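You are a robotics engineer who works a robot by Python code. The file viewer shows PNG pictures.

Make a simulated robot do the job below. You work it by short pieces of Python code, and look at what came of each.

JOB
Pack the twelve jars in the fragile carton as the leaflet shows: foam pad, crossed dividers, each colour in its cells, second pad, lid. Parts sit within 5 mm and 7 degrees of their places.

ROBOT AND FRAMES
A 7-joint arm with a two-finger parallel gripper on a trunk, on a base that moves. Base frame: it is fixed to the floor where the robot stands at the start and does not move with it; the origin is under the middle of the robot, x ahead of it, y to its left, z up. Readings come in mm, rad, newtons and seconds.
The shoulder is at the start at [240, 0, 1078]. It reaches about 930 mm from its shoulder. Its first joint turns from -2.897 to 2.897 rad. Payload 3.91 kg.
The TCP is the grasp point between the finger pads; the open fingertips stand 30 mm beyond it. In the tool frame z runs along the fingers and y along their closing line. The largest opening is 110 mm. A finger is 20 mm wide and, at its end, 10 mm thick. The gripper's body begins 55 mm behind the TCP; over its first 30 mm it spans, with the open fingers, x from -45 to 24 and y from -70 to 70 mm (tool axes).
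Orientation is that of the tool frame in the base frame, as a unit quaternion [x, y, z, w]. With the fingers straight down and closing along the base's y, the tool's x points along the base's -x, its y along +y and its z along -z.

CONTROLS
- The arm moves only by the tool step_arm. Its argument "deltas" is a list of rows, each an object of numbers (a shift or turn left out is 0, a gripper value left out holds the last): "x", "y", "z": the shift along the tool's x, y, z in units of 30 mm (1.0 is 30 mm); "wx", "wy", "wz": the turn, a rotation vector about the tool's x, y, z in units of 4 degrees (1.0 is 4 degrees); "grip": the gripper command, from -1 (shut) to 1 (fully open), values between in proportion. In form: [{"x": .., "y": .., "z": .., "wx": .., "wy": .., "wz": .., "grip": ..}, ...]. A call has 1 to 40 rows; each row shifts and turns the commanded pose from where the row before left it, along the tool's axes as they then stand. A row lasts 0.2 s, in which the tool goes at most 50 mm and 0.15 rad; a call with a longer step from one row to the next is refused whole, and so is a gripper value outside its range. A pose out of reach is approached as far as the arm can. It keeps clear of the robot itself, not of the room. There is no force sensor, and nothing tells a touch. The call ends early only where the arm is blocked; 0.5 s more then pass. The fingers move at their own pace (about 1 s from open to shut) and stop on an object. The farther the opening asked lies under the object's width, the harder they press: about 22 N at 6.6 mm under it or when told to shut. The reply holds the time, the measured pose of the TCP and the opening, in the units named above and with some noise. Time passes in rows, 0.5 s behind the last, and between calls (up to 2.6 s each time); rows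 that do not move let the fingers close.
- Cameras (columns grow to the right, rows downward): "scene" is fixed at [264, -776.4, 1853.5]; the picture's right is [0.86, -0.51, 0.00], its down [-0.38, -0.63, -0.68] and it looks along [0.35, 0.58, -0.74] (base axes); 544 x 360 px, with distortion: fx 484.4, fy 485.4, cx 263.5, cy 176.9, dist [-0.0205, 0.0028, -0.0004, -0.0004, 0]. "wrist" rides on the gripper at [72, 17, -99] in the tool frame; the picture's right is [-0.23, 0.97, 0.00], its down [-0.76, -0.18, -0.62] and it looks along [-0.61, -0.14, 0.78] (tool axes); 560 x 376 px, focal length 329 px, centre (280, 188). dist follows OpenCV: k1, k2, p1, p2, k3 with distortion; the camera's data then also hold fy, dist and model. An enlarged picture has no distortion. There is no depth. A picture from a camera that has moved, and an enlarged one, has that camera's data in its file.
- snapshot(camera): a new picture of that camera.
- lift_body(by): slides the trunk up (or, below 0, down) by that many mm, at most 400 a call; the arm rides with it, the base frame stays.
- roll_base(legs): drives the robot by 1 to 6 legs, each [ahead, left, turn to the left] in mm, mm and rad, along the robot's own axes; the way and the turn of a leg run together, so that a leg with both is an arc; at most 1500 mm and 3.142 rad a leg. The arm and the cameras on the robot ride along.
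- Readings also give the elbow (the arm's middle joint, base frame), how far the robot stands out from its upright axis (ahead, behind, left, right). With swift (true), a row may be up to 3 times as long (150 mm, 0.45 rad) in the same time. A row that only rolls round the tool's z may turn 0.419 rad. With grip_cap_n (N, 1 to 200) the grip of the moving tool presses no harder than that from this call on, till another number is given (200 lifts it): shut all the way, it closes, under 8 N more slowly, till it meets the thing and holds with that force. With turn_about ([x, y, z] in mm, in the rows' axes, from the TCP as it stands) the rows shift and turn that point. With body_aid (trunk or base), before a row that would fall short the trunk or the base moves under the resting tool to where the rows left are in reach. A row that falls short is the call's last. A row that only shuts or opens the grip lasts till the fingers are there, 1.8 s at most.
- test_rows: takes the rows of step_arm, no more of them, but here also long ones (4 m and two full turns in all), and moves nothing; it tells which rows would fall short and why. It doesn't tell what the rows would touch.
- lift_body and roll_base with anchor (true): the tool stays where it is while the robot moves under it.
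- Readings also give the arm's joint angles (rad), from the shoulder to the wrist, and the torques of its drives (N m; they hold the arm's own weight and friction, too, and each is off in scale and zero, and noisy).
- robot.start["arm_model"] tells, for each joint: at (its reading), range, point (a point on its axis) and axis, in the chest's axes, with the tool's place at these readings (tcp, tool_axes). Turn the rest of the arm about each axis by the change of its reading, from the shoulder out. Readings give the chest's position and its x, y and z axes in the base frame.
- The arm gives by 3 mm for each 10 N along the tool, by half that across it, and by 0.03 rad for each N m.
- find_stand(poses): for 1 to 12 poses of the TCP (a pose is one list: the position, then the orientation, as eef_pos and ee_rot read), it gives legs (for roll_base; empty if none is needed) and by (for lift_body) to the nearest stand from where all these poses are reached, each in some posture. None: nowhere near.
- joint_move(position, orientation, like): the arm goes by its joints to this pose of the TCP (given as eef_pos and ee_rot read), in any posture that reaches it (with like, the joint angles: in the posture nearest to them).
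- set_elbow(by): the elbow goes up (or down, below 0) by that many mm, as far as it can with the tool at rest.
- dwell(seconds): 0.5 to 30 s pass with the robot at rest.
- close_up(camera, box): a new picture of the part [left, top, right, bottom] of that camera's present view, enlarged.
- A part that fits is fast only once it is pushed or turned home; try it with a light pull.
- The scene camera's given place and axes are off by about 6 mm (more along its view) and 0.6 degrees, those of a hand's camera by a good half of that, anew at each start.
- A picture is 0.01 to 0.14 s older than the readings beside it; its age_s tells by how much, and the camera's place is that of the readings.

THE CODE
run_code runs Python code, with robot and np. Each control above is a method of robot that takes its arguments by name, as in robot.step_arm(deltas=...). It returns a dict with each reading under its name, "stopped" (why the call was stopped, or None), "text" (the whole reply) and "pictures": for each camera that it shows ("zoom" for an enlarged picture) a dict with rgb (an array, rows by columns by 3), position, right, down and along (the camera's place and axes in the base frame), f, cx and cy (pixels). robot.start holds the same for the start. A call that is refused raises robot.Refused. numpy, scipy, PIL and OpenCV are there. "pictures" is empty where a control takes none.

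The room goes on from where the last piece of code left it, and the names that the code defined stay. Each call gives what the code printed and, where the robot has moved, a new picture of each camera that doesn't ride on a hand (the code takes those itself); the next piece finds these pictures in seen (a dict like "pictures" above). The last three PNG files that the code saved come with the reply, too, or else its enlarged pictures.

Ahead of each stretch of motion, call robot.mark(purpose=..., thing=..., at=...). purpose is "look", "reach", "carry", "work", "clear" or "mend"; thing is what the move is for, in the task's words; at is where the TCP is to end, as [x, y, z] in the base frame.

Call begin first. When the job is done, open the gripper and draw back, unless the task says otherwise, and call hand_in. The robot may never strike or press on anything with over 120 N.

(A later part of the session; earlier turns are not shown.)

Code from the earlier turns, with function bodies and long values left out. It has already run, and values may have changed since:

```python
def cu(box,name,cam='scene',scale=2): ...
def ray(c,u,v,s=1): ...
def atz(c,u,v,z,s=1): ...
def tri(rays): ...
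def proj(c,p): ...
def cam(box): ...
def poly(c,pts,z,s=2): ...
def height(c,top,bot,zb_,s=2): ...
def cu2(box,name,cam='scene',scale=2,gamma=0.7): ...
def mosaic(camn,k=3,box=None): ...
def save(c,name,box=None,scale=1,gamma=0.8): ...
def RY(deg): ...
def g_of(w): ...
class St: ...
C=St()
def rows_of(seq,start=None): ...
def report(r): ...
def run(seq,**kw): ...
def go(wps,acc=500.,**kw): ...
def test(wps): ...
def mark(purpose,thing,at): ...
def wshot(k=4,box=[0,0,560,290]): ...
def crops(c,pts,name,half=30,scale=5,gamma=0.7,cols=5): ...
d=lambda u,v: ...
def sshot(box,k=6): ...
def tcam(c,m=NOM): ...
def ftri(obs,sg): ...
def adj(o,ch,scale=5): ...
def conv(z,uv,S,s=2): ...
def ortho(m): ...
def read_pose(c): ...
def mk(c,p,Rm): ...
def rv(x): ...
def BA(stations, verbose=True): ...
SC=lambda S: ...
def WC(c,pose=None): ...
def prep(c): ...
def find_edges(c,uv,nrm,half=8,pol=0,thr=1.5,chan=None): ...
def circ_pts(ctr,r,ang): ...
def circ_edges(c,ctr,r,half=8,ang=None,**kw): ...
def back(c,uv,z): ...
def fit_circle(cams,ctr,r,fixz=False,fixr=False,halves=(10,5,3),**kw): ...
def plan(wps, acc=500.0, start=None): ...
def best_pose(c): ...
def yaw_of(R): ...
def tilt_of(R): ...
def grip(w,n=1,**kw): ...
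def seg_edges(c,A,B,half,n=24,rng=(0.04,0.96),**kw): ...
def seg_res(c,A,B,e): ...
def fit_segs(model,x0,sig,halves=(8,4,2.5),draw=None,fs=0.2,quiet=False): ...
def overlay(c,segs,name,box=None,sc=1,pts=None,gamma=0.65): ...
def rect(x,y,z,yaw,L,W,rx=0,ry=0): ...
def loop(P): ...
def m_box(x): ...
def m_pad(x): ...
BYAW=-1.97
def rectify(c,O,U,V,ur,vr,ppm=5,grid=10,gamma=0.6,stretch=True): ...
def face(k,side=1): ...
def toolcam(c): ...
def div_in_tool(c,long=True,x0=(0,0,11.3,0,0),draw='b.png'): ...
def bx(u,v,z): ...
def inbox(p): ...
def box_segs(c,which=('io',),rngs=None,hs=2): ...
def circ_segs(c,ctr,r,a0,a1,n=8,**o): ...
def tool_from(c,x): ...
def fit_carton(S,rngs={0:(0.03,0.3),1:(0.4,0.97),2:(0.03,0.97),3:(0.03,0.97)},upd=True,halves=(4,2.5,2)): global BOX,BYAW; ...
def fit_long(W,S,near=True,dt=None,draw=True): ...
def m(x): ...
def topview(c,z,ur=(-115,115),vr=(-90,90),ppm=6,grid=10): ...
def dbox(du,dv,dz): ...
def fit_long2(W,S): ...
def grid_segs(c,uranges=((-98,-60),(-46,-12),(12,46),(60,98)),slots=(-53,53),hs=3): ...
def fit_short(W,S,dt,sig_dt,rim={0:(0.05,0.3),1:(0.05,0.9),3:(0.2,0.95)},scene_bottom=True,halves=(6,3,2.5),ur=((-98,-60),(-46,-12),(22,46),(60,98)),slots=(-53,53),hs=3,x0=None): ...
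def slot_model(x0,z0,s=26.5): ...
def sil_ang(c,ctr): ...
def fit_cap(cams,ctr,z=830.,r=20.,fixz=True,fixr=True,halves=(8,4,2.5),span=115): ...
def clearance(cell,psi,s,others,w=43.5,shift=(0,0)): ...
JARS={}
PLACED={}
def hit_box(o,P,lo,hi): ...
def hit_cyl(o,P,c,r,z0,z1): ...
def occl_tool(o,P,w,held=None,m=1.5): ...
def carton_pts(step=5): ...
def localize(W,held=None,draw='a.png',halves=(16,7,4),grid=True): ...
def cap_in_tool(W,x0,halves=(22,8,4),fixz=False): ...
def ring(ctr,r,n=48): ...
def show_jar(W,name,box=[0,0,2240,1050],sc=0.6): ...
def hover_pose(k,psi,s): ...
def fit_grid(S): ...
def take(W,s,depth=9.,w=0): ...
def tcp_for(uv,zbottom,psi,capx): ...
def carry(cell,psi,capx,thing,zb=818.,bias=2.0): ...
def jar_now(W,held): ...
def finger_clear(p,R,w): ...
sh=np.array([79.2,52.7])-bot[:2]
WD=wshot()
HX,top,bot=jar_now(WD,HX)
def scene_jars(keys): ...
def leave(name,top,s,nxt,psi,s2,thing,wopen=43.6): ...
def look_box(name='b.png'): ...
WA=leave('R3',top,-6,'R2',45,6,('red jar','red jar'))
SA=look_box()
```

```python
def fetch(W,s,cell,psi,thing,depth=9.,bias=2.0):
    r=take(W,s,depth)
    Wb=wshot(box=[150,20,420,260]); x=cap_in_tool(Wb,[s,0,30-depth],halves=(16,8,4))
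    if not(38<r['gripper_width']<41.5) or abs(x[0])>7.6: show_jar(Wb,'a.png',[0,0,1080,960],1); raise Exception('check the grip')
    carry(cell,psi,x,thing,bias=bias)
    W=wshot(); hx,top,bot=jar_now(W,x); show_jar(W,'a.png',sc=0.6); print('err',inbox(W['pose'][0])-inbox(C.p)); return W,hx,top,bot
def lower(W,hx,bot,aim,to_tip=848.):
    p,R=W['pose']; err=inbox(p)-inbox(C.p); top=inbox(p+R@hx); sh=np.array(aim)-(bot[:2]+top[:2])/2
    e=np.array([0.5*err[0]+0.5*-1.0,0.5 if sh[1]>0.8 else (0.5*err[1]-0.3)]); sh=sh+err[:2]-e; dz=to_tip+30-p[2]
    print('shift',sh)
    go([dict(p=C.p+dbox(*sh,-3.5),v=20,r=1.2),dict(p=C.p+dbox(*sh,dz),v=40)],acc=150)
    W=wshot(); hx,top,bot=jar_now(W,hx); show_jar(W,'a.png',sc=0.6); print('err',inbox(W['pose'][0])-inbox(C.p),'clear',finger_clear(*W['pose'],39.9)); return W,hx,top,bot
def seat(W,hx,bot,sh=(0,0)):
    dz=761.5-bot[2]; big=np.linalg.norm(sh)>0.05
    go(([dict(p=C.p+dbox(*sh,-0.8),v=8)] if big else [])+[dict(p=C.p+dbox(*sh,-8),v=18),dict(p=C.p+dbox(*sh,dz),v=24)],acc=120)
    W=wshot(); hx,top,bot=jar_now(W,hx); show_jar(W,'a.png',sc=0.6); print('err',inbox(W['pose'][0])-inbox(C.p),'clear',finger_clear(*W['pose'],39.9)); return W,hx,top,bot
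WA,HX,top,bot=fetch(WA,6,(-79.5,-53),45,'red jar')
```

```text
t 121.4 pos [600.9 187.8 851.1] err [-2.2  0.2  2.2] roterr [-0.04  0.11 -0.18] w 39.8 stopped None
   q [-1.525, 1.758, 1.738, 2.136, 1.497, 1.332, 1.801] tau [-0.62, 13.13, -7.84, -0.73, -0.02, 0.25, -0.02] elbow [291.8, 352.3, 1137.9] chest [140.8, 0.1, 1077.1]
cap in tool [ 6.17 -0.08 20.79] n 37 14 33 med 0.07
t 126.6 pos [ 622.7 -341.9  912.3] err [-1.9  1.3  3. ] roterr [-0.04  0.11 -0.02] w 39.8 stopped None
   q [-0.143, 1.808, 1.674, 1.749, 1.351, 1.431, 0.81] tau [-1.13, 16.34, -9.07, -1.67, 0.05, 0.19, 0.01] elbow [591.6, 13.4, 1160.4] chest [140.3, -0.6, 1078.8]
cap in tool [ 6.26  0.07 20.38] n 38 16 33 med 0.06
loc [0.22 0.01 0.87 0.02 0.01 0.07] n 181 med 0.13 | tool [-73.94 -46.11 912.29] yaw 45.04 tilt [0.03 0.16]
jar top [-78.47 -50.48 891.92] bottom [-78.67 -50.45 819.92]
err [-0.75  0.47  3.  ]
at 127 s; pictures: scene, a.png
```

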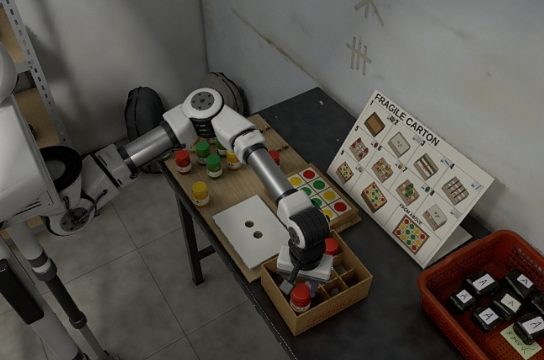

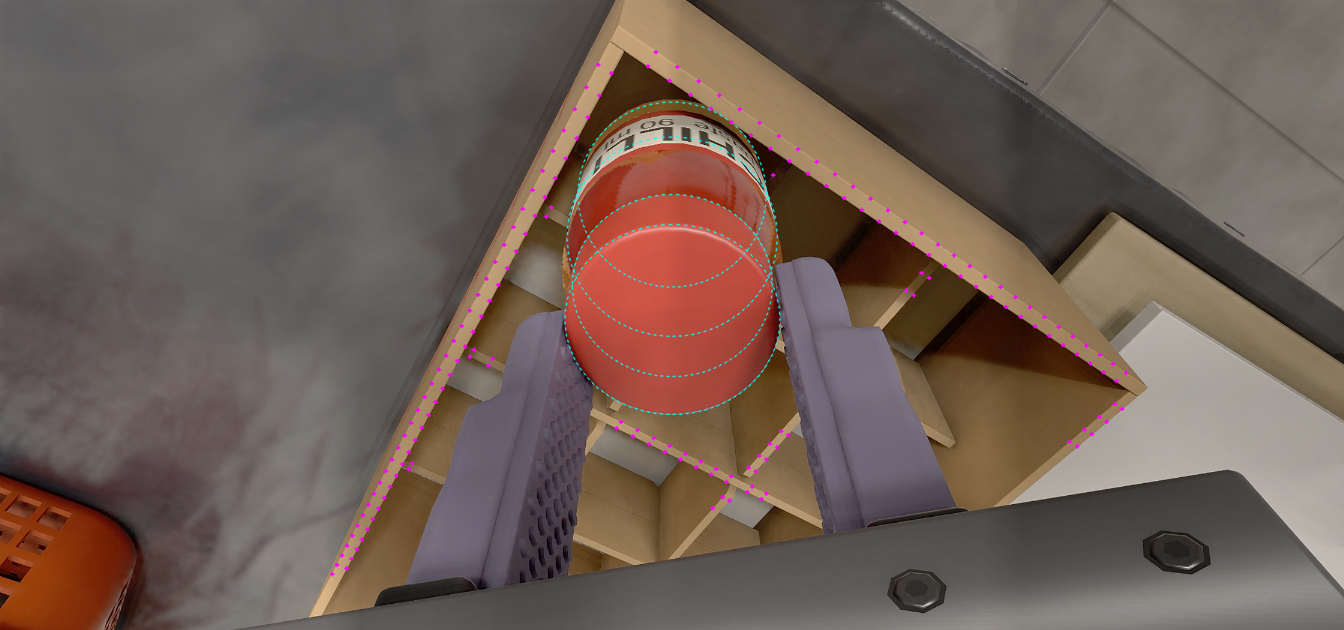

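```python
def lower(W,hx,bot,aim,to_tip=848.):
    p,R=W['pose']; err=inbox(p)-inbox(C.p); top=inbox(p+R@hx); sh=np.array(aim)-(bot[:2]+top[:2])/2
    e=np.array([0.5*err[0]+0.5*-0.9,0.5 if sh[1]>0.8 else (-0.45 if sh[1]<-0.8 else 0.6*err[1])]); sh=sh+err[:2]-e; dz=to_tip+30-p[2]
    print('shift',sh)
    go([dict(p=C.p+dbox(*sh,-3.5),v=20,r=1.2),dict(p=C.p+dbox(*sh,dz),v=40)],acc=150)
    W=wshot(); hx,top,bot=jar_now(W,hx); show_jar(W,'a.png',sc=0.6); print('err',inbox(W['pose'][0])-inbox(C.p),'clear',finger_clear(*W['pose'],39.9)); return W,hx,top,bot
WA,HX,top,bot=lower(WA,HX,bot,(-79.0,-52.5))
```

```text
shift [-0.36 -1.12]
t 128.1 pos [ 622.8 -342.6  878. ] err [-1.4  1.7  3. ] roterr [-0.04  0.11 -0.02] w 39.8 stopped None
   q [-0.131, 1.765, 1.724, 1.754, 1.403, 1.388, 0.796] tau [-1.14, 16.61, -9.2, -1.33, 0.05, 0.18, -0.04] elbow [595.1, 14.8, 1144.4] chest [140.3, -0.6, 1078.8]
cap in tool [ 6.19 -0.02 20.64] n 39 11 33 med 0.07
loc [-0.42 -0.6   1.12  0.07  0.05  0.05] n 130 med 0.14 | tool [-74.83 -47.54 878.66] yaw 44.98 tilt [0.04 0.14]
jar top [-79.24 -51.92 858.03] bottom [-79.42 -51.87 786.03]
err [-1.28  0.15  3.67] clear (np.float64(1.8), np.float64(148.8))
at 128 s; pictures: scene, a.png
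```

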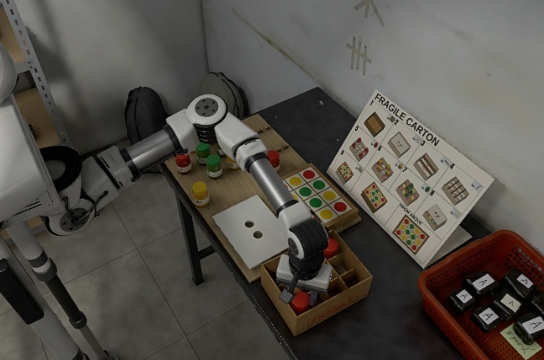

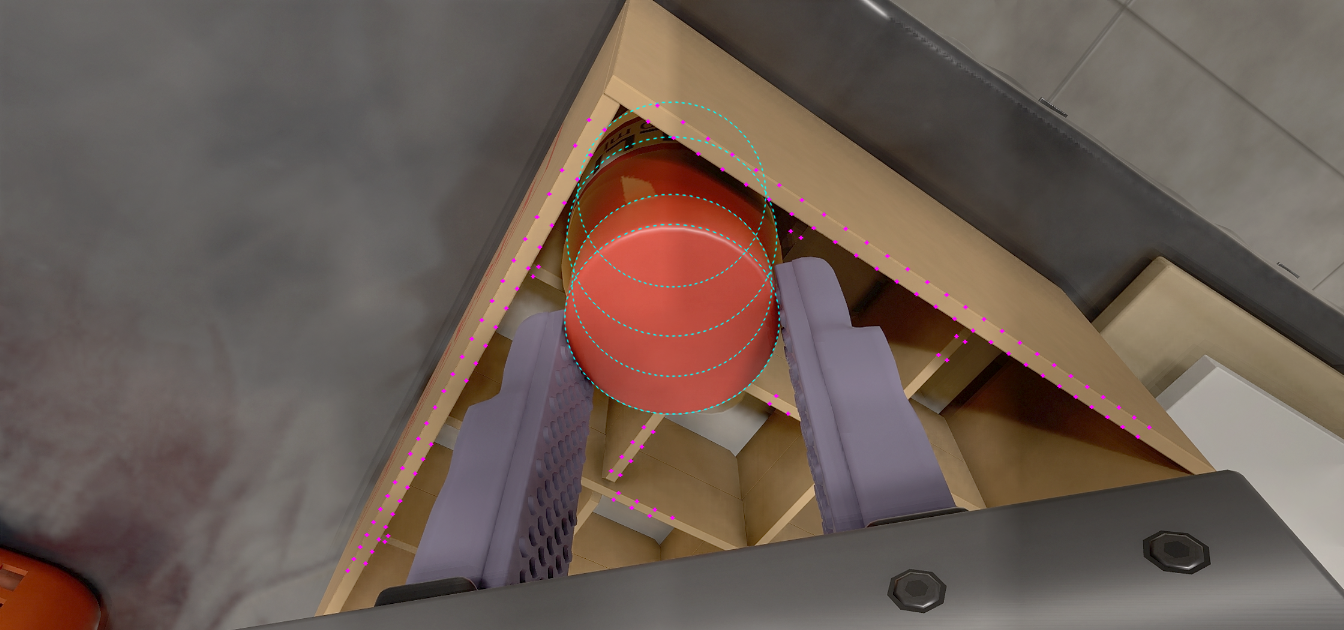

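```python
WA,HX,top,bot=seat(WA,HX,bot)
assert bot[2]<763.3
test([dict(p=C.p+[0,0,60]),dict(p=[596,254,905],R=RY(133)),dict(p=[596,254,850]),dict(p=[596,254,970]),dict(p=bx(-79,53,970)),dict(p=bx(-79,53,850)),dict(p=bx(-79,53,910)),dict(p=[829,108,905]),dict(p=[829,108,850]),dict(p=[829,108,970]),dict(p=bx(79,-53,970)),dict(p=bx(79,-53,850))])
scene_jars(['R1','R4'])
WA=leave('R2',top,6,'R1',135,-6,('red jar','red jar'),wopen=43.2); SA=look_box()
```

```text
t 129.9 pos [ 622.7 -342.1  853. ] err [-1.5  2.2  2.5] roterr [-0.04  0.11 -0.02] w 39.8 stopped None
   q [-0.127, 1.735, 1.761, 1.756, 1.44, 1.356, 0.789] tau [-0.59, 16.2, -8.86, -1.16, 0.06, 0.19, -0.01] elbow [599.7, 13.4, 1128.7] chest [140.3, -0.5, 1078.8]
cap in tool [ 6.15 -0.07 20.61] n 38 16 21 med 0.06
loc [-0.32 -0.27  0.15 -0.01 -0.02  0.04] n 100 med 0.11 | tool [-74.46 -46.14 853.32] yaw 45.04 tilt [-0.    0.03]
jar top [-78.77 -50.54 832.71] bottom [-78.82 -50.55 760.71]
err [-0.91  1.56  2.86] clear (np.float64(2.2), np.float64(147.5))
every row is in reach
{'R1': ([0.6, -0.1], 0.46, [14.0, 13.0, 13.0]), 'R4': ([-0.0, -0.3], 0.05, [95.0, 21.0, 13.0])}
t 130.6 pos [ 622.4 -342.2  852.9] err [-1.8  2.1  2.4] roterr [-0.04  0.11 -0.02] w 42.9 stopped None
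   q [-0.127, 1.735, 1.761, 1.756, 1.44, 1.356, 0.789] tau [-0.79, 15.81, -8.63, -1.34, 0.04, 0.21, 0.04] elbow [599.7, 13.4, 1128.7] chest [140.2, -0.5, 1078.9]
t 135.2 pos [600.6 250.4 873.3] err [-0.2  0.2  0.3] roterr [ 0.05  0.11 -0.48] w 53.9 stopped None
   q [-1.599, 1.847, 1.749, 2.035, 1.395, 1.295, 0.438] tau [-1.37, 14.09, -7.75, -1.35, 0.06, 0.17, -0.01] elbow [264.6, 347.0, 1174.0] chest [140.2, -0.4, 1078.9]
cap in tool [-5.71  0.2  43.23] n 51 38 33 med 0.06
carton [ 698.23 -298.47   -2.13]
R3 [78.18 52.  ] 0.06 [50] | R2 [-79.77 -51.36] 0.13 [48] |
at 135 s; pictures: scene, a.png, b.png
```

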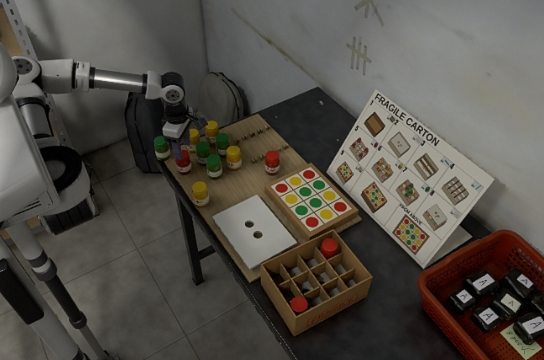

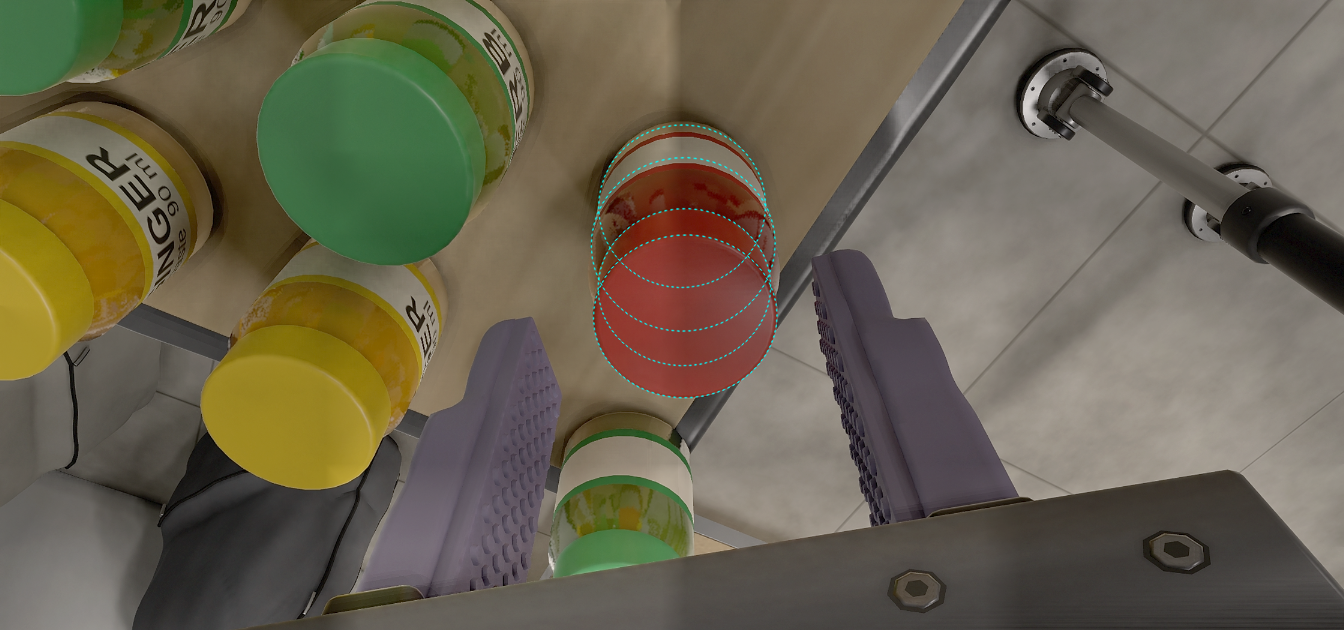

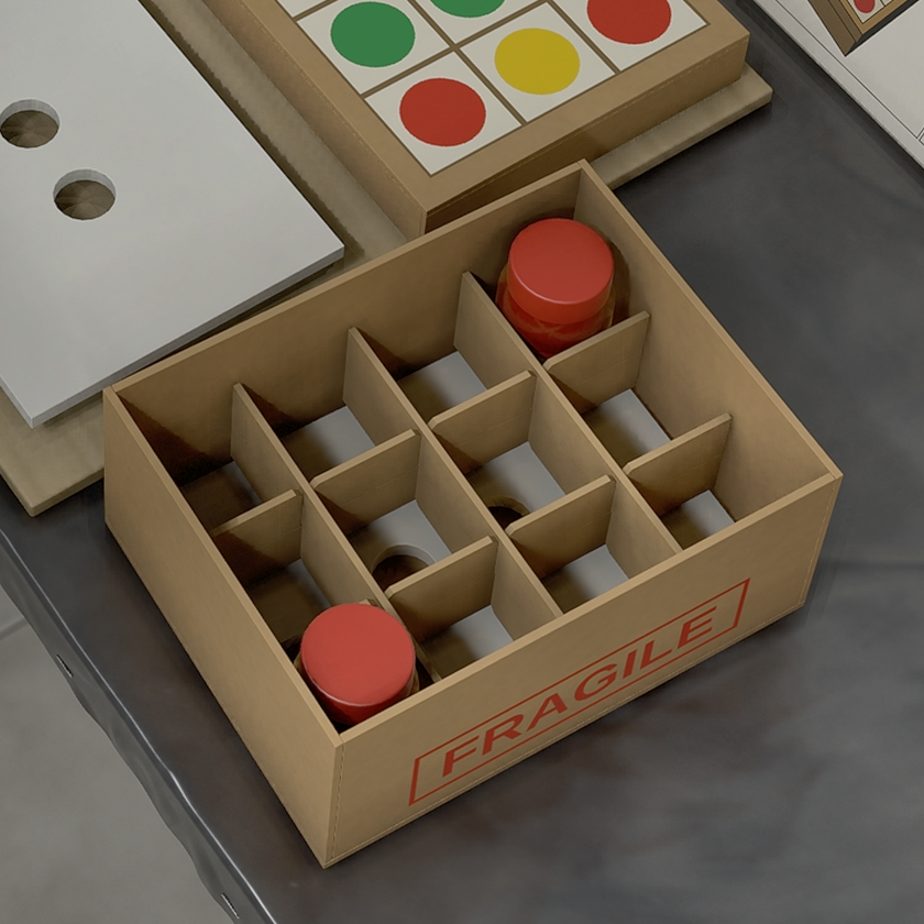

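```python
WA,HX,top,bot=fetch(WA,-6,(-79.5,53),135,'red jar',depth=8.5)
```

```text
t 137.5 pos [599.6 249.8 854. ] err [-1.2 -0.   2.7] roterr [ 0.05  0.11 -0.48] w 39.8 stopped None
   q [-1.583, 1.822, 1.789, 2.032, 1.435, 1.271, 0.424] tau [-0.58, 14.36, -8.03, -1.3, -0.02, 0.22, 0.01] elbow [271.8, 351.7, 1160.1] chest [140.2, -0.5, 1078.8]
cap in tool [-7.53 -0.03 23.46] n 37 29 31 med 0.06
t 142.6 pos [ 626.7 -250.   915.6] err [-1.1  0.2  3.6] roterr [ 0.05  0.11 -0.15] w 39.8 stopped None
   q [-0.401, 1.845, 1.648, 1.946, 1.339, 1.401, -0.691] tau [0.05, 13.98, -8.54, -2.32, 0.08, 0.15, -0.05] elbow [575.7, 104.4, 1172.5] chest [140.9, 0.6, 1077.1]
cap in tool [-7.52 -0.01 23.5 ] n 37 26 31 med 0.05
loc [ 0.74  0.1  -0.15  0.04 -0.05  0.02] n 130 med 0.09 | tool [-72.42  45.3  915.11] yaw 134.85 tilt [0.06 0.1 ]
jar top [-77.76  50.66 891.62] bottom [-77.88  50.73 819.62]
err [-0.23 -0.36  3.15]
at 143 s; pictures: scene, a.png
```

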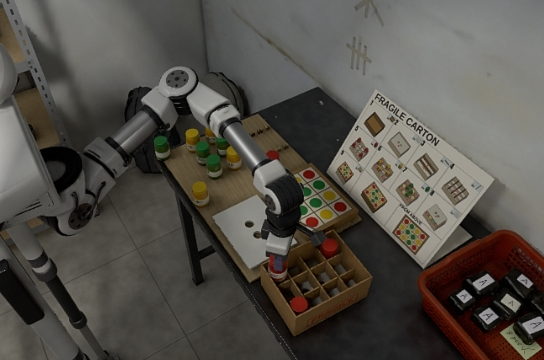

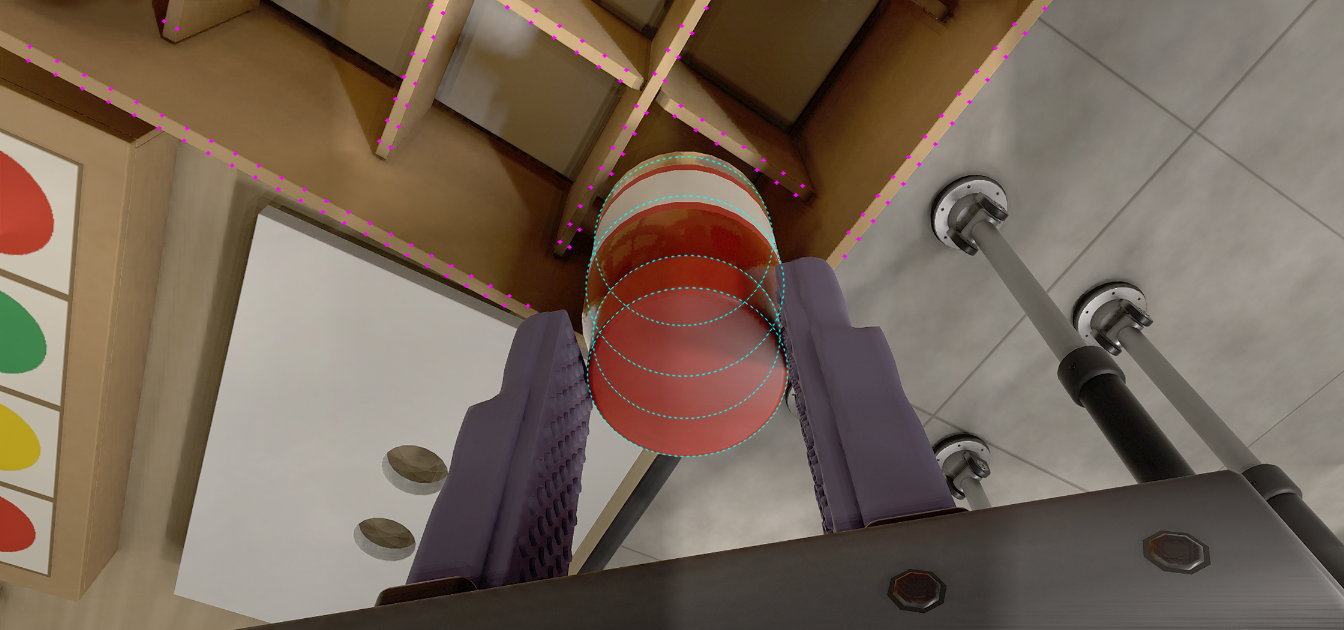

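```python
WA,HX,top,bot=lower(WA,HX,bot,(-79.3,52.8))
assert finger_clear(*WA['pose'],39.9)[0]>1.2 and bot[2]<792
WA,HX,top,bot=seat(WA,HX,bot)
```

```text
shift [-1.14  1.25]
t 144.3 pos [ 623.9 -249.   879.4] err [-2.8 -0.1  4.6] roterr [ 0.05  0.11 -0.15] w 39.8 stopped None
   q [-0.394, 1.805, 1.714, 1.965, 1.403, 1.353, -0.71] tau [-1.05, 14.71, -8.81, -1.39, 0.07, 0.17, -0.03] elbow [578.0, 102.7, 1154.3] chest [140.9, 0.5, 1077.1]
cap in tool [-7.49  0.02 23.37] n 36 30 31 med 0.06
loc [ 0.05  0.5   0.78  0.03 -0.09  0.  ] n 135 med 0.11 | tool [-75.04  47.2  878.75] yaw 134.82 tilt [0.05 0.08]
jar top [-80.37  52.51 855.39] bottom [-80.48  52.58 783.39]
err [-1.71  0.3   3.9 ] clear (np.float64(1.5), np.float64(50.7))
t 146.0 pos [ 624.8 -249.5  856.8] err [-1.9 -0.6  3.8] roterr [ 0.05  0.11 -0.15] w 39.8 stopped None
   q [-0.382, 1.777, 1.756, 1.962, 1.443, 1.326, -0.721] tau [-1.52, 13.95, -7.66, -1.65, 0.08, 0.2, 0.04] elbow [579.5, 100.1, 1142.5] chest [140.8, 0.6, 1077.1]
cap in tool [-7.42  0.04 23.24] n 37 28 31 med 0.04
loc [-0.07  0.82  0.42  0.04 -0.05  0.  ] n 121 med 0.11 | tool [-75.07  46.68 856.99] yaw 134.85 tilt [0.08 0.08]
jar top [-80.37  51.94 833.76] bottom [-80.47  52.03 761.76]
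err [-1.73 -0.22  4.03] clear (np.float64(1.5), np.float64(50.2))
at 146 s; pictures: scene, a.png
```

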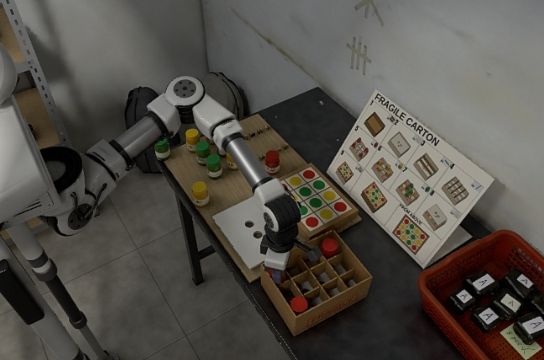

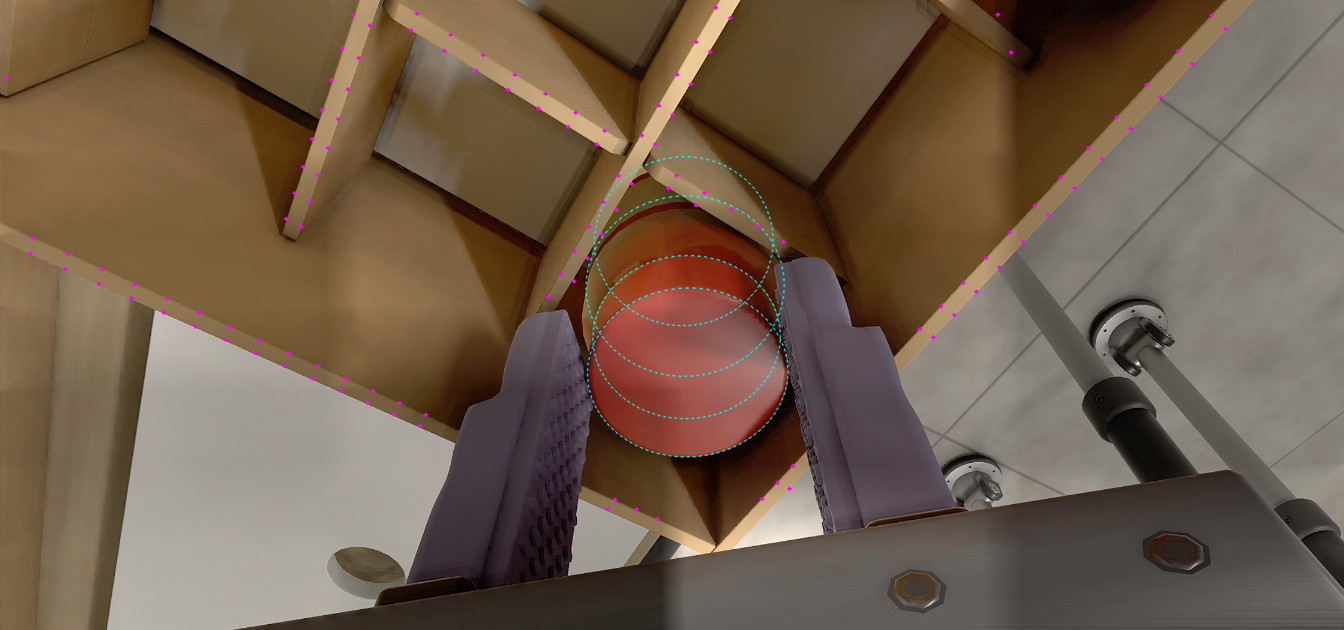

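```python
scene_jars(['R4'])
WA=leave('R1',top,-6,'R4',135,6,('red jar','red jar'),wopen=43.2); SA=look_box()
```

```text
{'R4': ([0.1, -0.3], 0.08, [80.0, 17.0, 11.0])}
t 146.8 pos [ 624.5 -248.9  855.7] err [-2.2 -0.   2.7] roterr [-0.01  0.26 -0.15] w 43.1 stopped None
   q [-0.384, 1.775, 1.756, 1.962, 1.443, 1.325, -0.717] tau [-1.42, 14.58, -8.35, -1.47, -0.02, 0.38, 0.05] elbow [583.2, 99.1, 1145.1] chest [140.8, 0.5, 1077.1]
t 150.6 pos [824.4 113.2 876.2] err [-1.2  0.4  3.2] roterr [-0.06  0.15 -0.15] w 53.7 stopped None
   q [-0.878, 1.71, 1.731, 1.395, 1.4, 1.442, 0.33] tau [-0.74, 18.68, -8.15, -1.31, 0.04, 0.16, 0.0] elbow [493.5, 253.9, 1120.6] chest [140.8, 0.6, 1077.1]
cap in tool [ 6.07  1.85 45.34] n 52 31 33 med 0.06
carton [ 697.39 -298.84   -1.87]
R3 [78.22 52.  ] 0.05 [50] | R2 [-79.79 -51.35] 0.13 [48] | R1 [-80.77  51.31] 0.06 [50] |
at 151 s; pictures: scene, a.png, b.png
```

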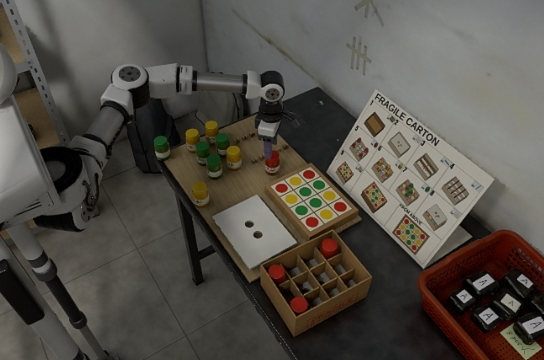

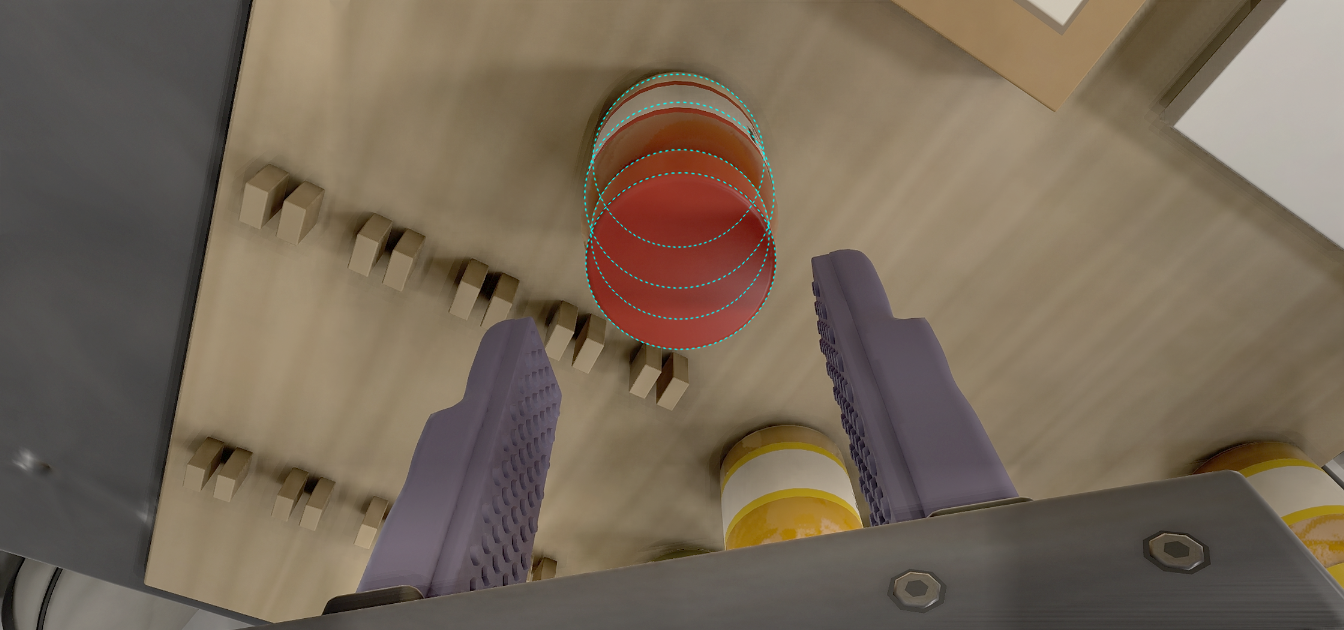

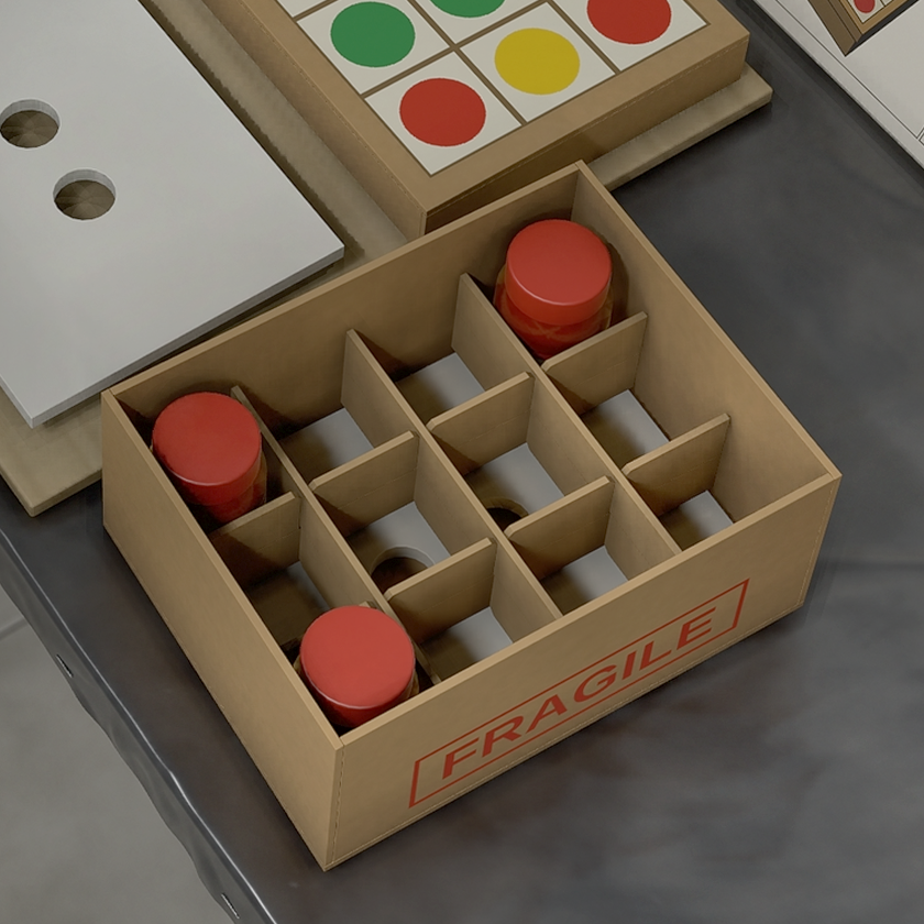

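```python
WA,HX,top,bot=fetch(WA,6.3,(79.5,-53),135,'red jar',depth=8.5)
```

```text
t 153.1 pos [823.5 111.3 851.4] err [-0.6 -0.4  2.2] roterr [-0.06  0.15 -0.15] w 39.7 stopped None
   q [-0.874, 1.681, 1.758, 1.401, 1.426, 1.41, 0.319] tau [-0.51, 18.63, -8.15, -1.29, -0.03, 0.25, 0.02] elbow [495.3, 253.2, 1107.6] chest [140.8, 0.6, 1077.1]
cap in tool [ 5.26 -0.04 21.49] n 37 32 33 med 0.06
t 157.9 pos [ 769.9 -348.7  911.8] err [ 0.3 -0.2  1.8] roterr [-0.11  0.05 -0.31] w 39.7 stopped None
   q [-0.009, 1.765, 1.745, 1.197, 1.325, 1.48, -0.339] tau [-0.82, 20.23, -7.99, -2.48, 0.09, 0.13, 0.05] elbow [593.7, -30.5, 1140.6] chest [140.9, 0.5, 1077.1]
cap in tool [ 5.34 -0.01 21.24] n 35 31 32 med 0.05
loc [ 0.2   0.33  0.86  0.01 -0.03  0.04] n 191 med 0.1 | tool [ 74.05 -47.43 912.09] yaw 134.76 tilt [-0.12 -0.03]
jar top [ 77.83 -51.26 890.85] bottom [ 77.88 -51.4  818.85]
err [ 0.3  -0.12  2.1 ]
at 158 s; pictures: scene, a.png
```

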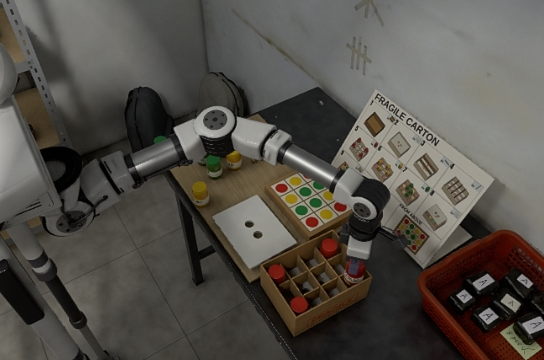

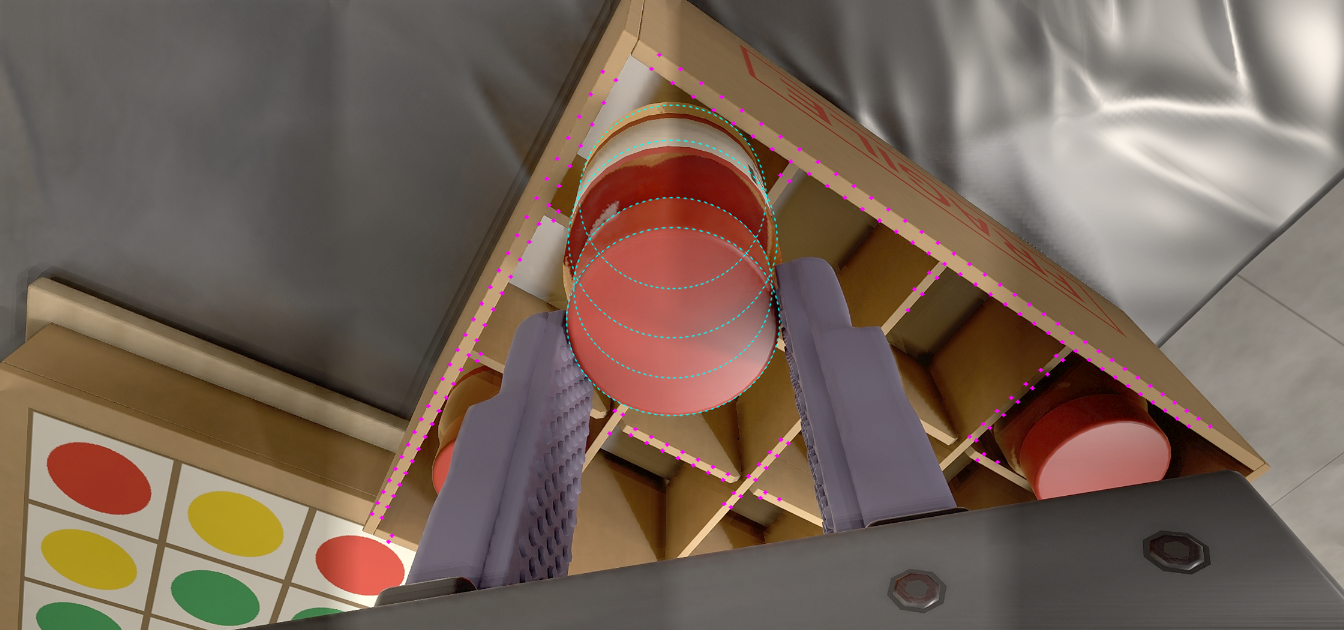

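```python
WA,HX,top,bot=lower(WA,HX,bot,(78.6,-52.3))
assert finger_clear(*WA['pose'],39.9)[0]>1.2 and bot[2]<792
WA,HX,top,bot=seat(WA,HX,bot)
```

```text
shift [ 1.34 -0.64]
t 159.5 pos [ 769.3 -348.3  878.8] err [-1.6  0.9  2.9] roterr [-0.11  0.05 -0.27] w 39.7 stopped None
   q [-0.003, 1.721, 1.773, 1.199, 1.354, 1.436, -0.342] tau [-0.61, 21.07, -8.27, -1.93, 0.06, 0.22, -0.01] elbow [596.1, -31.4, 1126.4] chest [140.9, 0.5, 1077.1]
cap in tool [ 5.33 -0.03 21.27] n 31 31 33 med 0.06
loc [ 0.   -0.64 -0.37 -0.02 -0.03  0.03] n 136 med 0.09 | tool [ 74.47 -48.01 878.56] yaw 134.76 tilt [-0.17  0.01]
jar top [ 78.24 -51.84 857.3 ] bottom [ 78.23 -52.06 785.3 ]
err [-0.63 -0.06  2.66] clear (np.float64(2.1), np.float64(52.3))
t 161.1 pos [ 768.5 -348.9  854.5] err [-2.4  0.3  2.4] roterr [-0.21  0.09 -0.31] w 39.7 stopped None
   q [-0.002, 1.688, 1.794, 1.201, 1.375, 1.405, -0.347] tau [-0.34, 20.32, -8.33, -1.85, -0.01, 0.31, 0.02] elbow [597.6, -35.1, 1109.6] chest [140.9, 0.5, 1077.1]
cap in tool [ 5.3  -0.04 21.32] n 32 22 27 med 0.05
loc [-0.32  0.29  0.43 -0.03 -0.    0.08] n 95 med 0.08 | tool [ 73.42 -47.74 854.01] yaw 134.72 tilt [-0.18  0.06]
jar top [ 77.16 -51.55 832.7 ] bottom [ 77.09 -51.78 760.7 ]
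err [-1.67  0.21  1.91] clear (np.float64(2.5), np.float64(51.9))
at 161 s; pictures: scene, a.png
```

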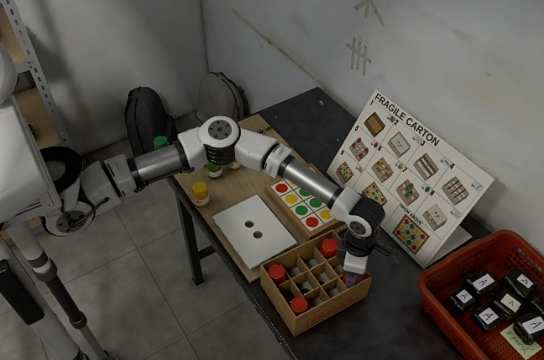

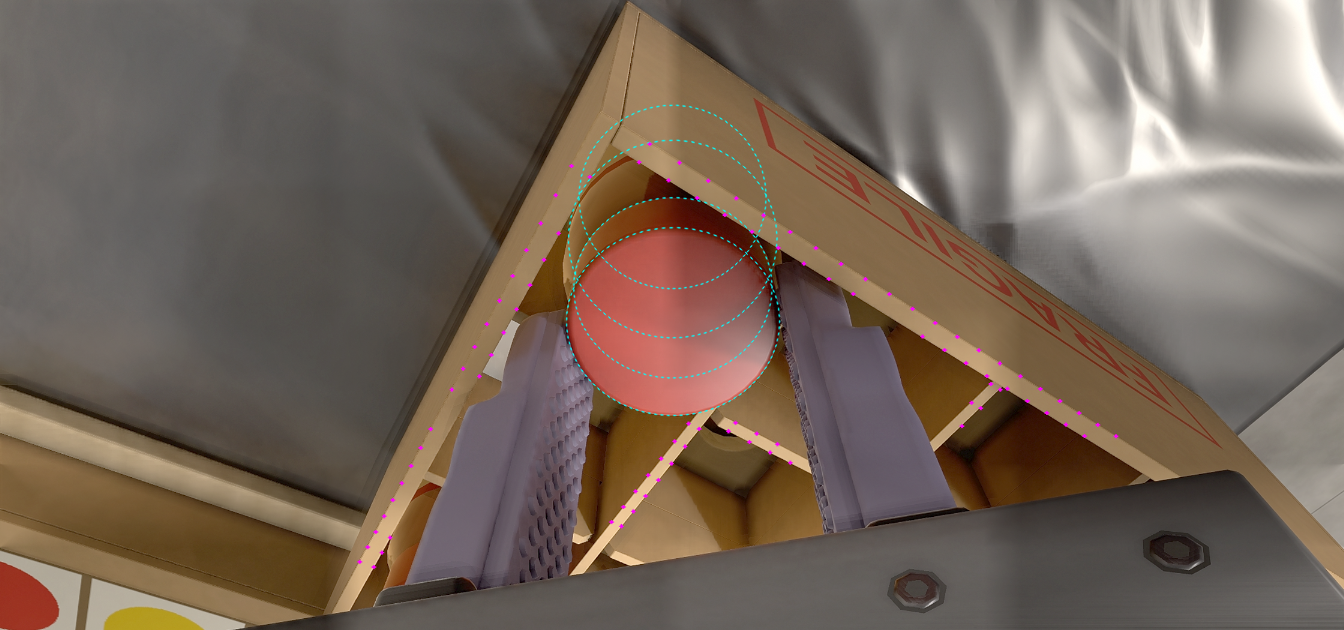

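```python
scene_jars(['Y3','Y4','Y1','Y2'])
WA=leave('R4',top,6,'Y3',60,4,('red jar','yellow jar'),wopen=43.2); SA=look_box()
print(fit_grid(SA))
```

```text
{'Y3': ([-0.2, -0.0], 0.08, [114.0, 94.0, 12.0]), 'Y4': ([0.9, 2.5], 0.49, [13.0, 12.0, 11.0]), 'Y1': ([0.3, -0.1], 0.09, [154.0, 153.0, 149.0]), 'Y2': ([-0.8, -5.1], 0.23, [64.0, 64.0, 62.0])}
t 161.8 pos [ 768.5 -349.   854.5] err [-2.4  0.2  2.4] roterr [-0.11  0.05 -0.27] w 42.8 stopped None
   q [-0.002, 1.688, 1.794, 1.201, 1.375, 1.405, -0.347] tau [-0.71, 20.49, -7.7, -1.41, 0.03, 0.18, -0.01] elbow [597.6, -35.1, 1109.6] chest [140.8, 0.6, 1077.1]
t 166.1 pos [586.1 111.8 875.2] err [0.6 0.6 2.2] roterr [-0.2  -0.11  0.02] w 54.0 stopped None
   q [-1.452, 1.714, 1.628, 2.286, 1.499, 1.431, 1.3] tau [-1.16, 12.58, -7.17, -0.47, 0.08, 0.17, -0.03] elbow [317.9, 350.1, 1124.2] chest [140.8, 0.6, 1077.6]
cap in tool [ 4.8   1.53 45.52] n 52 26 33 med 0.05
carton [ 697.24 -299.07   -1.97]
R3 [78.24 51.97] 0.05 [50] | R2 [-79.76 -51.34] 0.12 [48] | R1 [-80.72  51.33] 0.06 [50] | R4 [ 77.09 -52.05] 0.07 [50] | 
[-52.79  -0.36  52.62  26.36 -26.26]
at 166 s; pictures: scene, a.png, b.png
```

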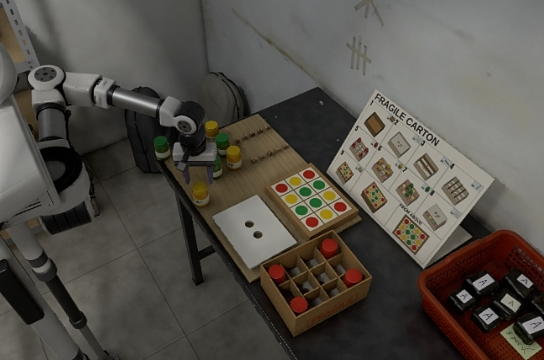

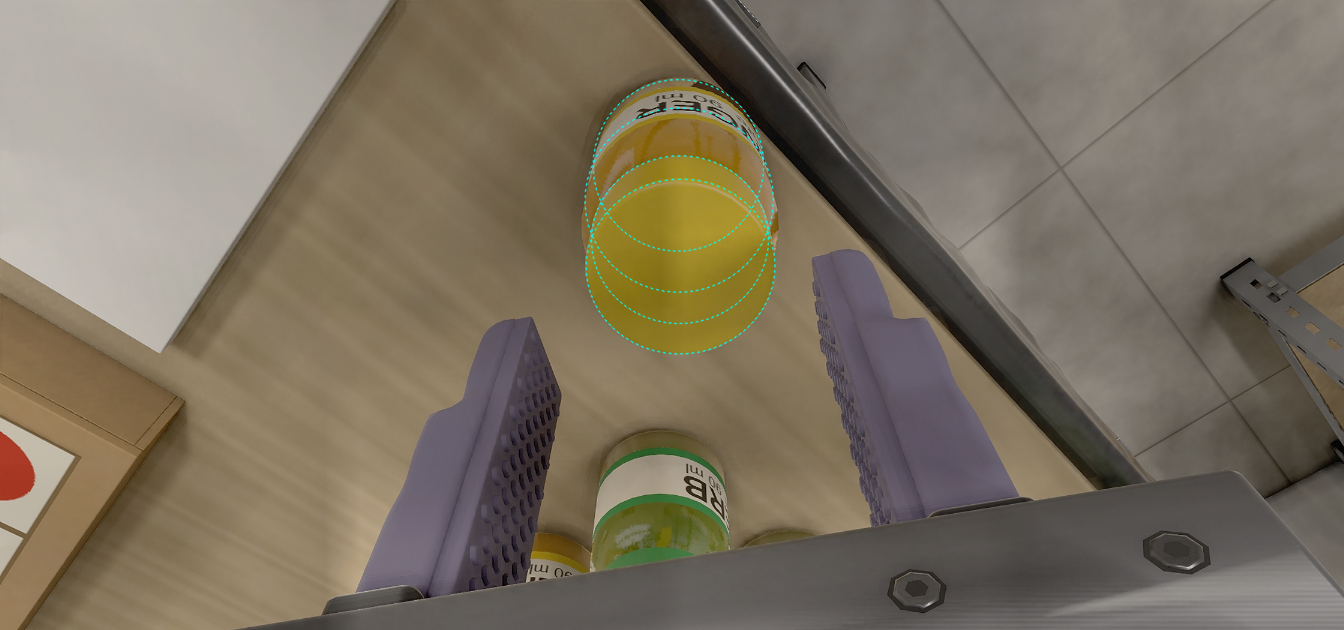

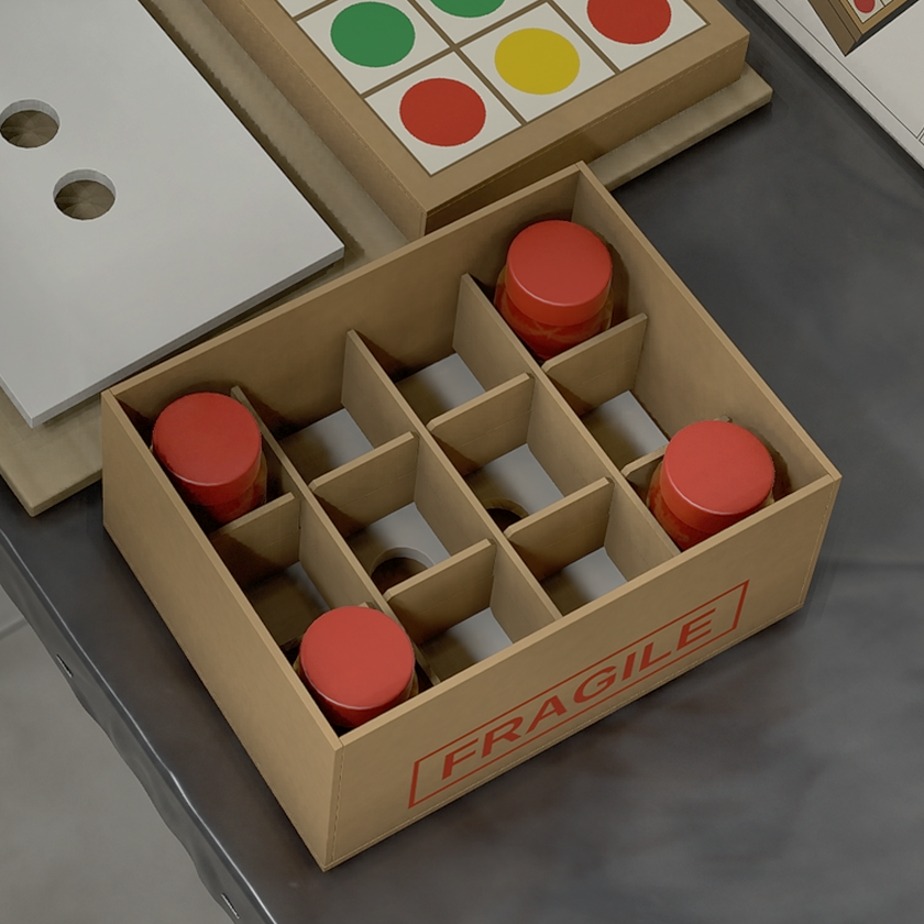

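```python
SU=(-52.9,-0.4,52.6); LV=(26.45,-26.2)
WA,HX,top,bot=fetch(WA,4,(-27.0,-53),60,'yellow jar',depth=9.5,bias=1.5)
```

```text
t 168.2 pos [581.8 110.4 849.9] err [-2.  -0.9  1.9] roterr [-0.16  0.04  0.12] w 39.8 stopped None
   q [-1.449, 1.686, 1.691, 2.292, 1.562, 1.401, 1.29] tau [-0.46, 12.56, -7.36, -0.48, -0.08, 0.35, 0.02] elbow [319.0, 351.1, 1115.9] chest [140.8, 0.6, 1077.6]
cap in tool [ 3.05 -0.03 21.04] n 36 15 31 med 0.05
t 173.2 pos [ 669.5 -348.3  911.8] err [-0.6 -1.3  2.3] roterr [ 0.1   0.06 -0.29] w 39.8 stopped None
   q [-0.112, 1.785, 1.686, 1.593, 1.356, 1.456, 0.675] tau [-0.99, 17.59, -9.18, -1.61, 0.03, 0.17, -0.01] elbow [593.4, 3.6, 1152.3] chest [139.9, -0.8, 1078.2]
cap in tool [ 3.19  0.03 20.58] n 36 18 31 med 0.05
loc [-0.26  0.08  0.74 -0.05  0.09  0.09] n 240 med 0.11 | tool [-25.97 -49.69 911.68] yaw 59.86 tilt [0.07 0.13]
jar top [-27.64 -52.41 891.1 ] bottom [-27.8  -52.33 819.1 ]
err [-0.46 -0.85  2.14]
at 173 s; pictures: scene, a.png
```

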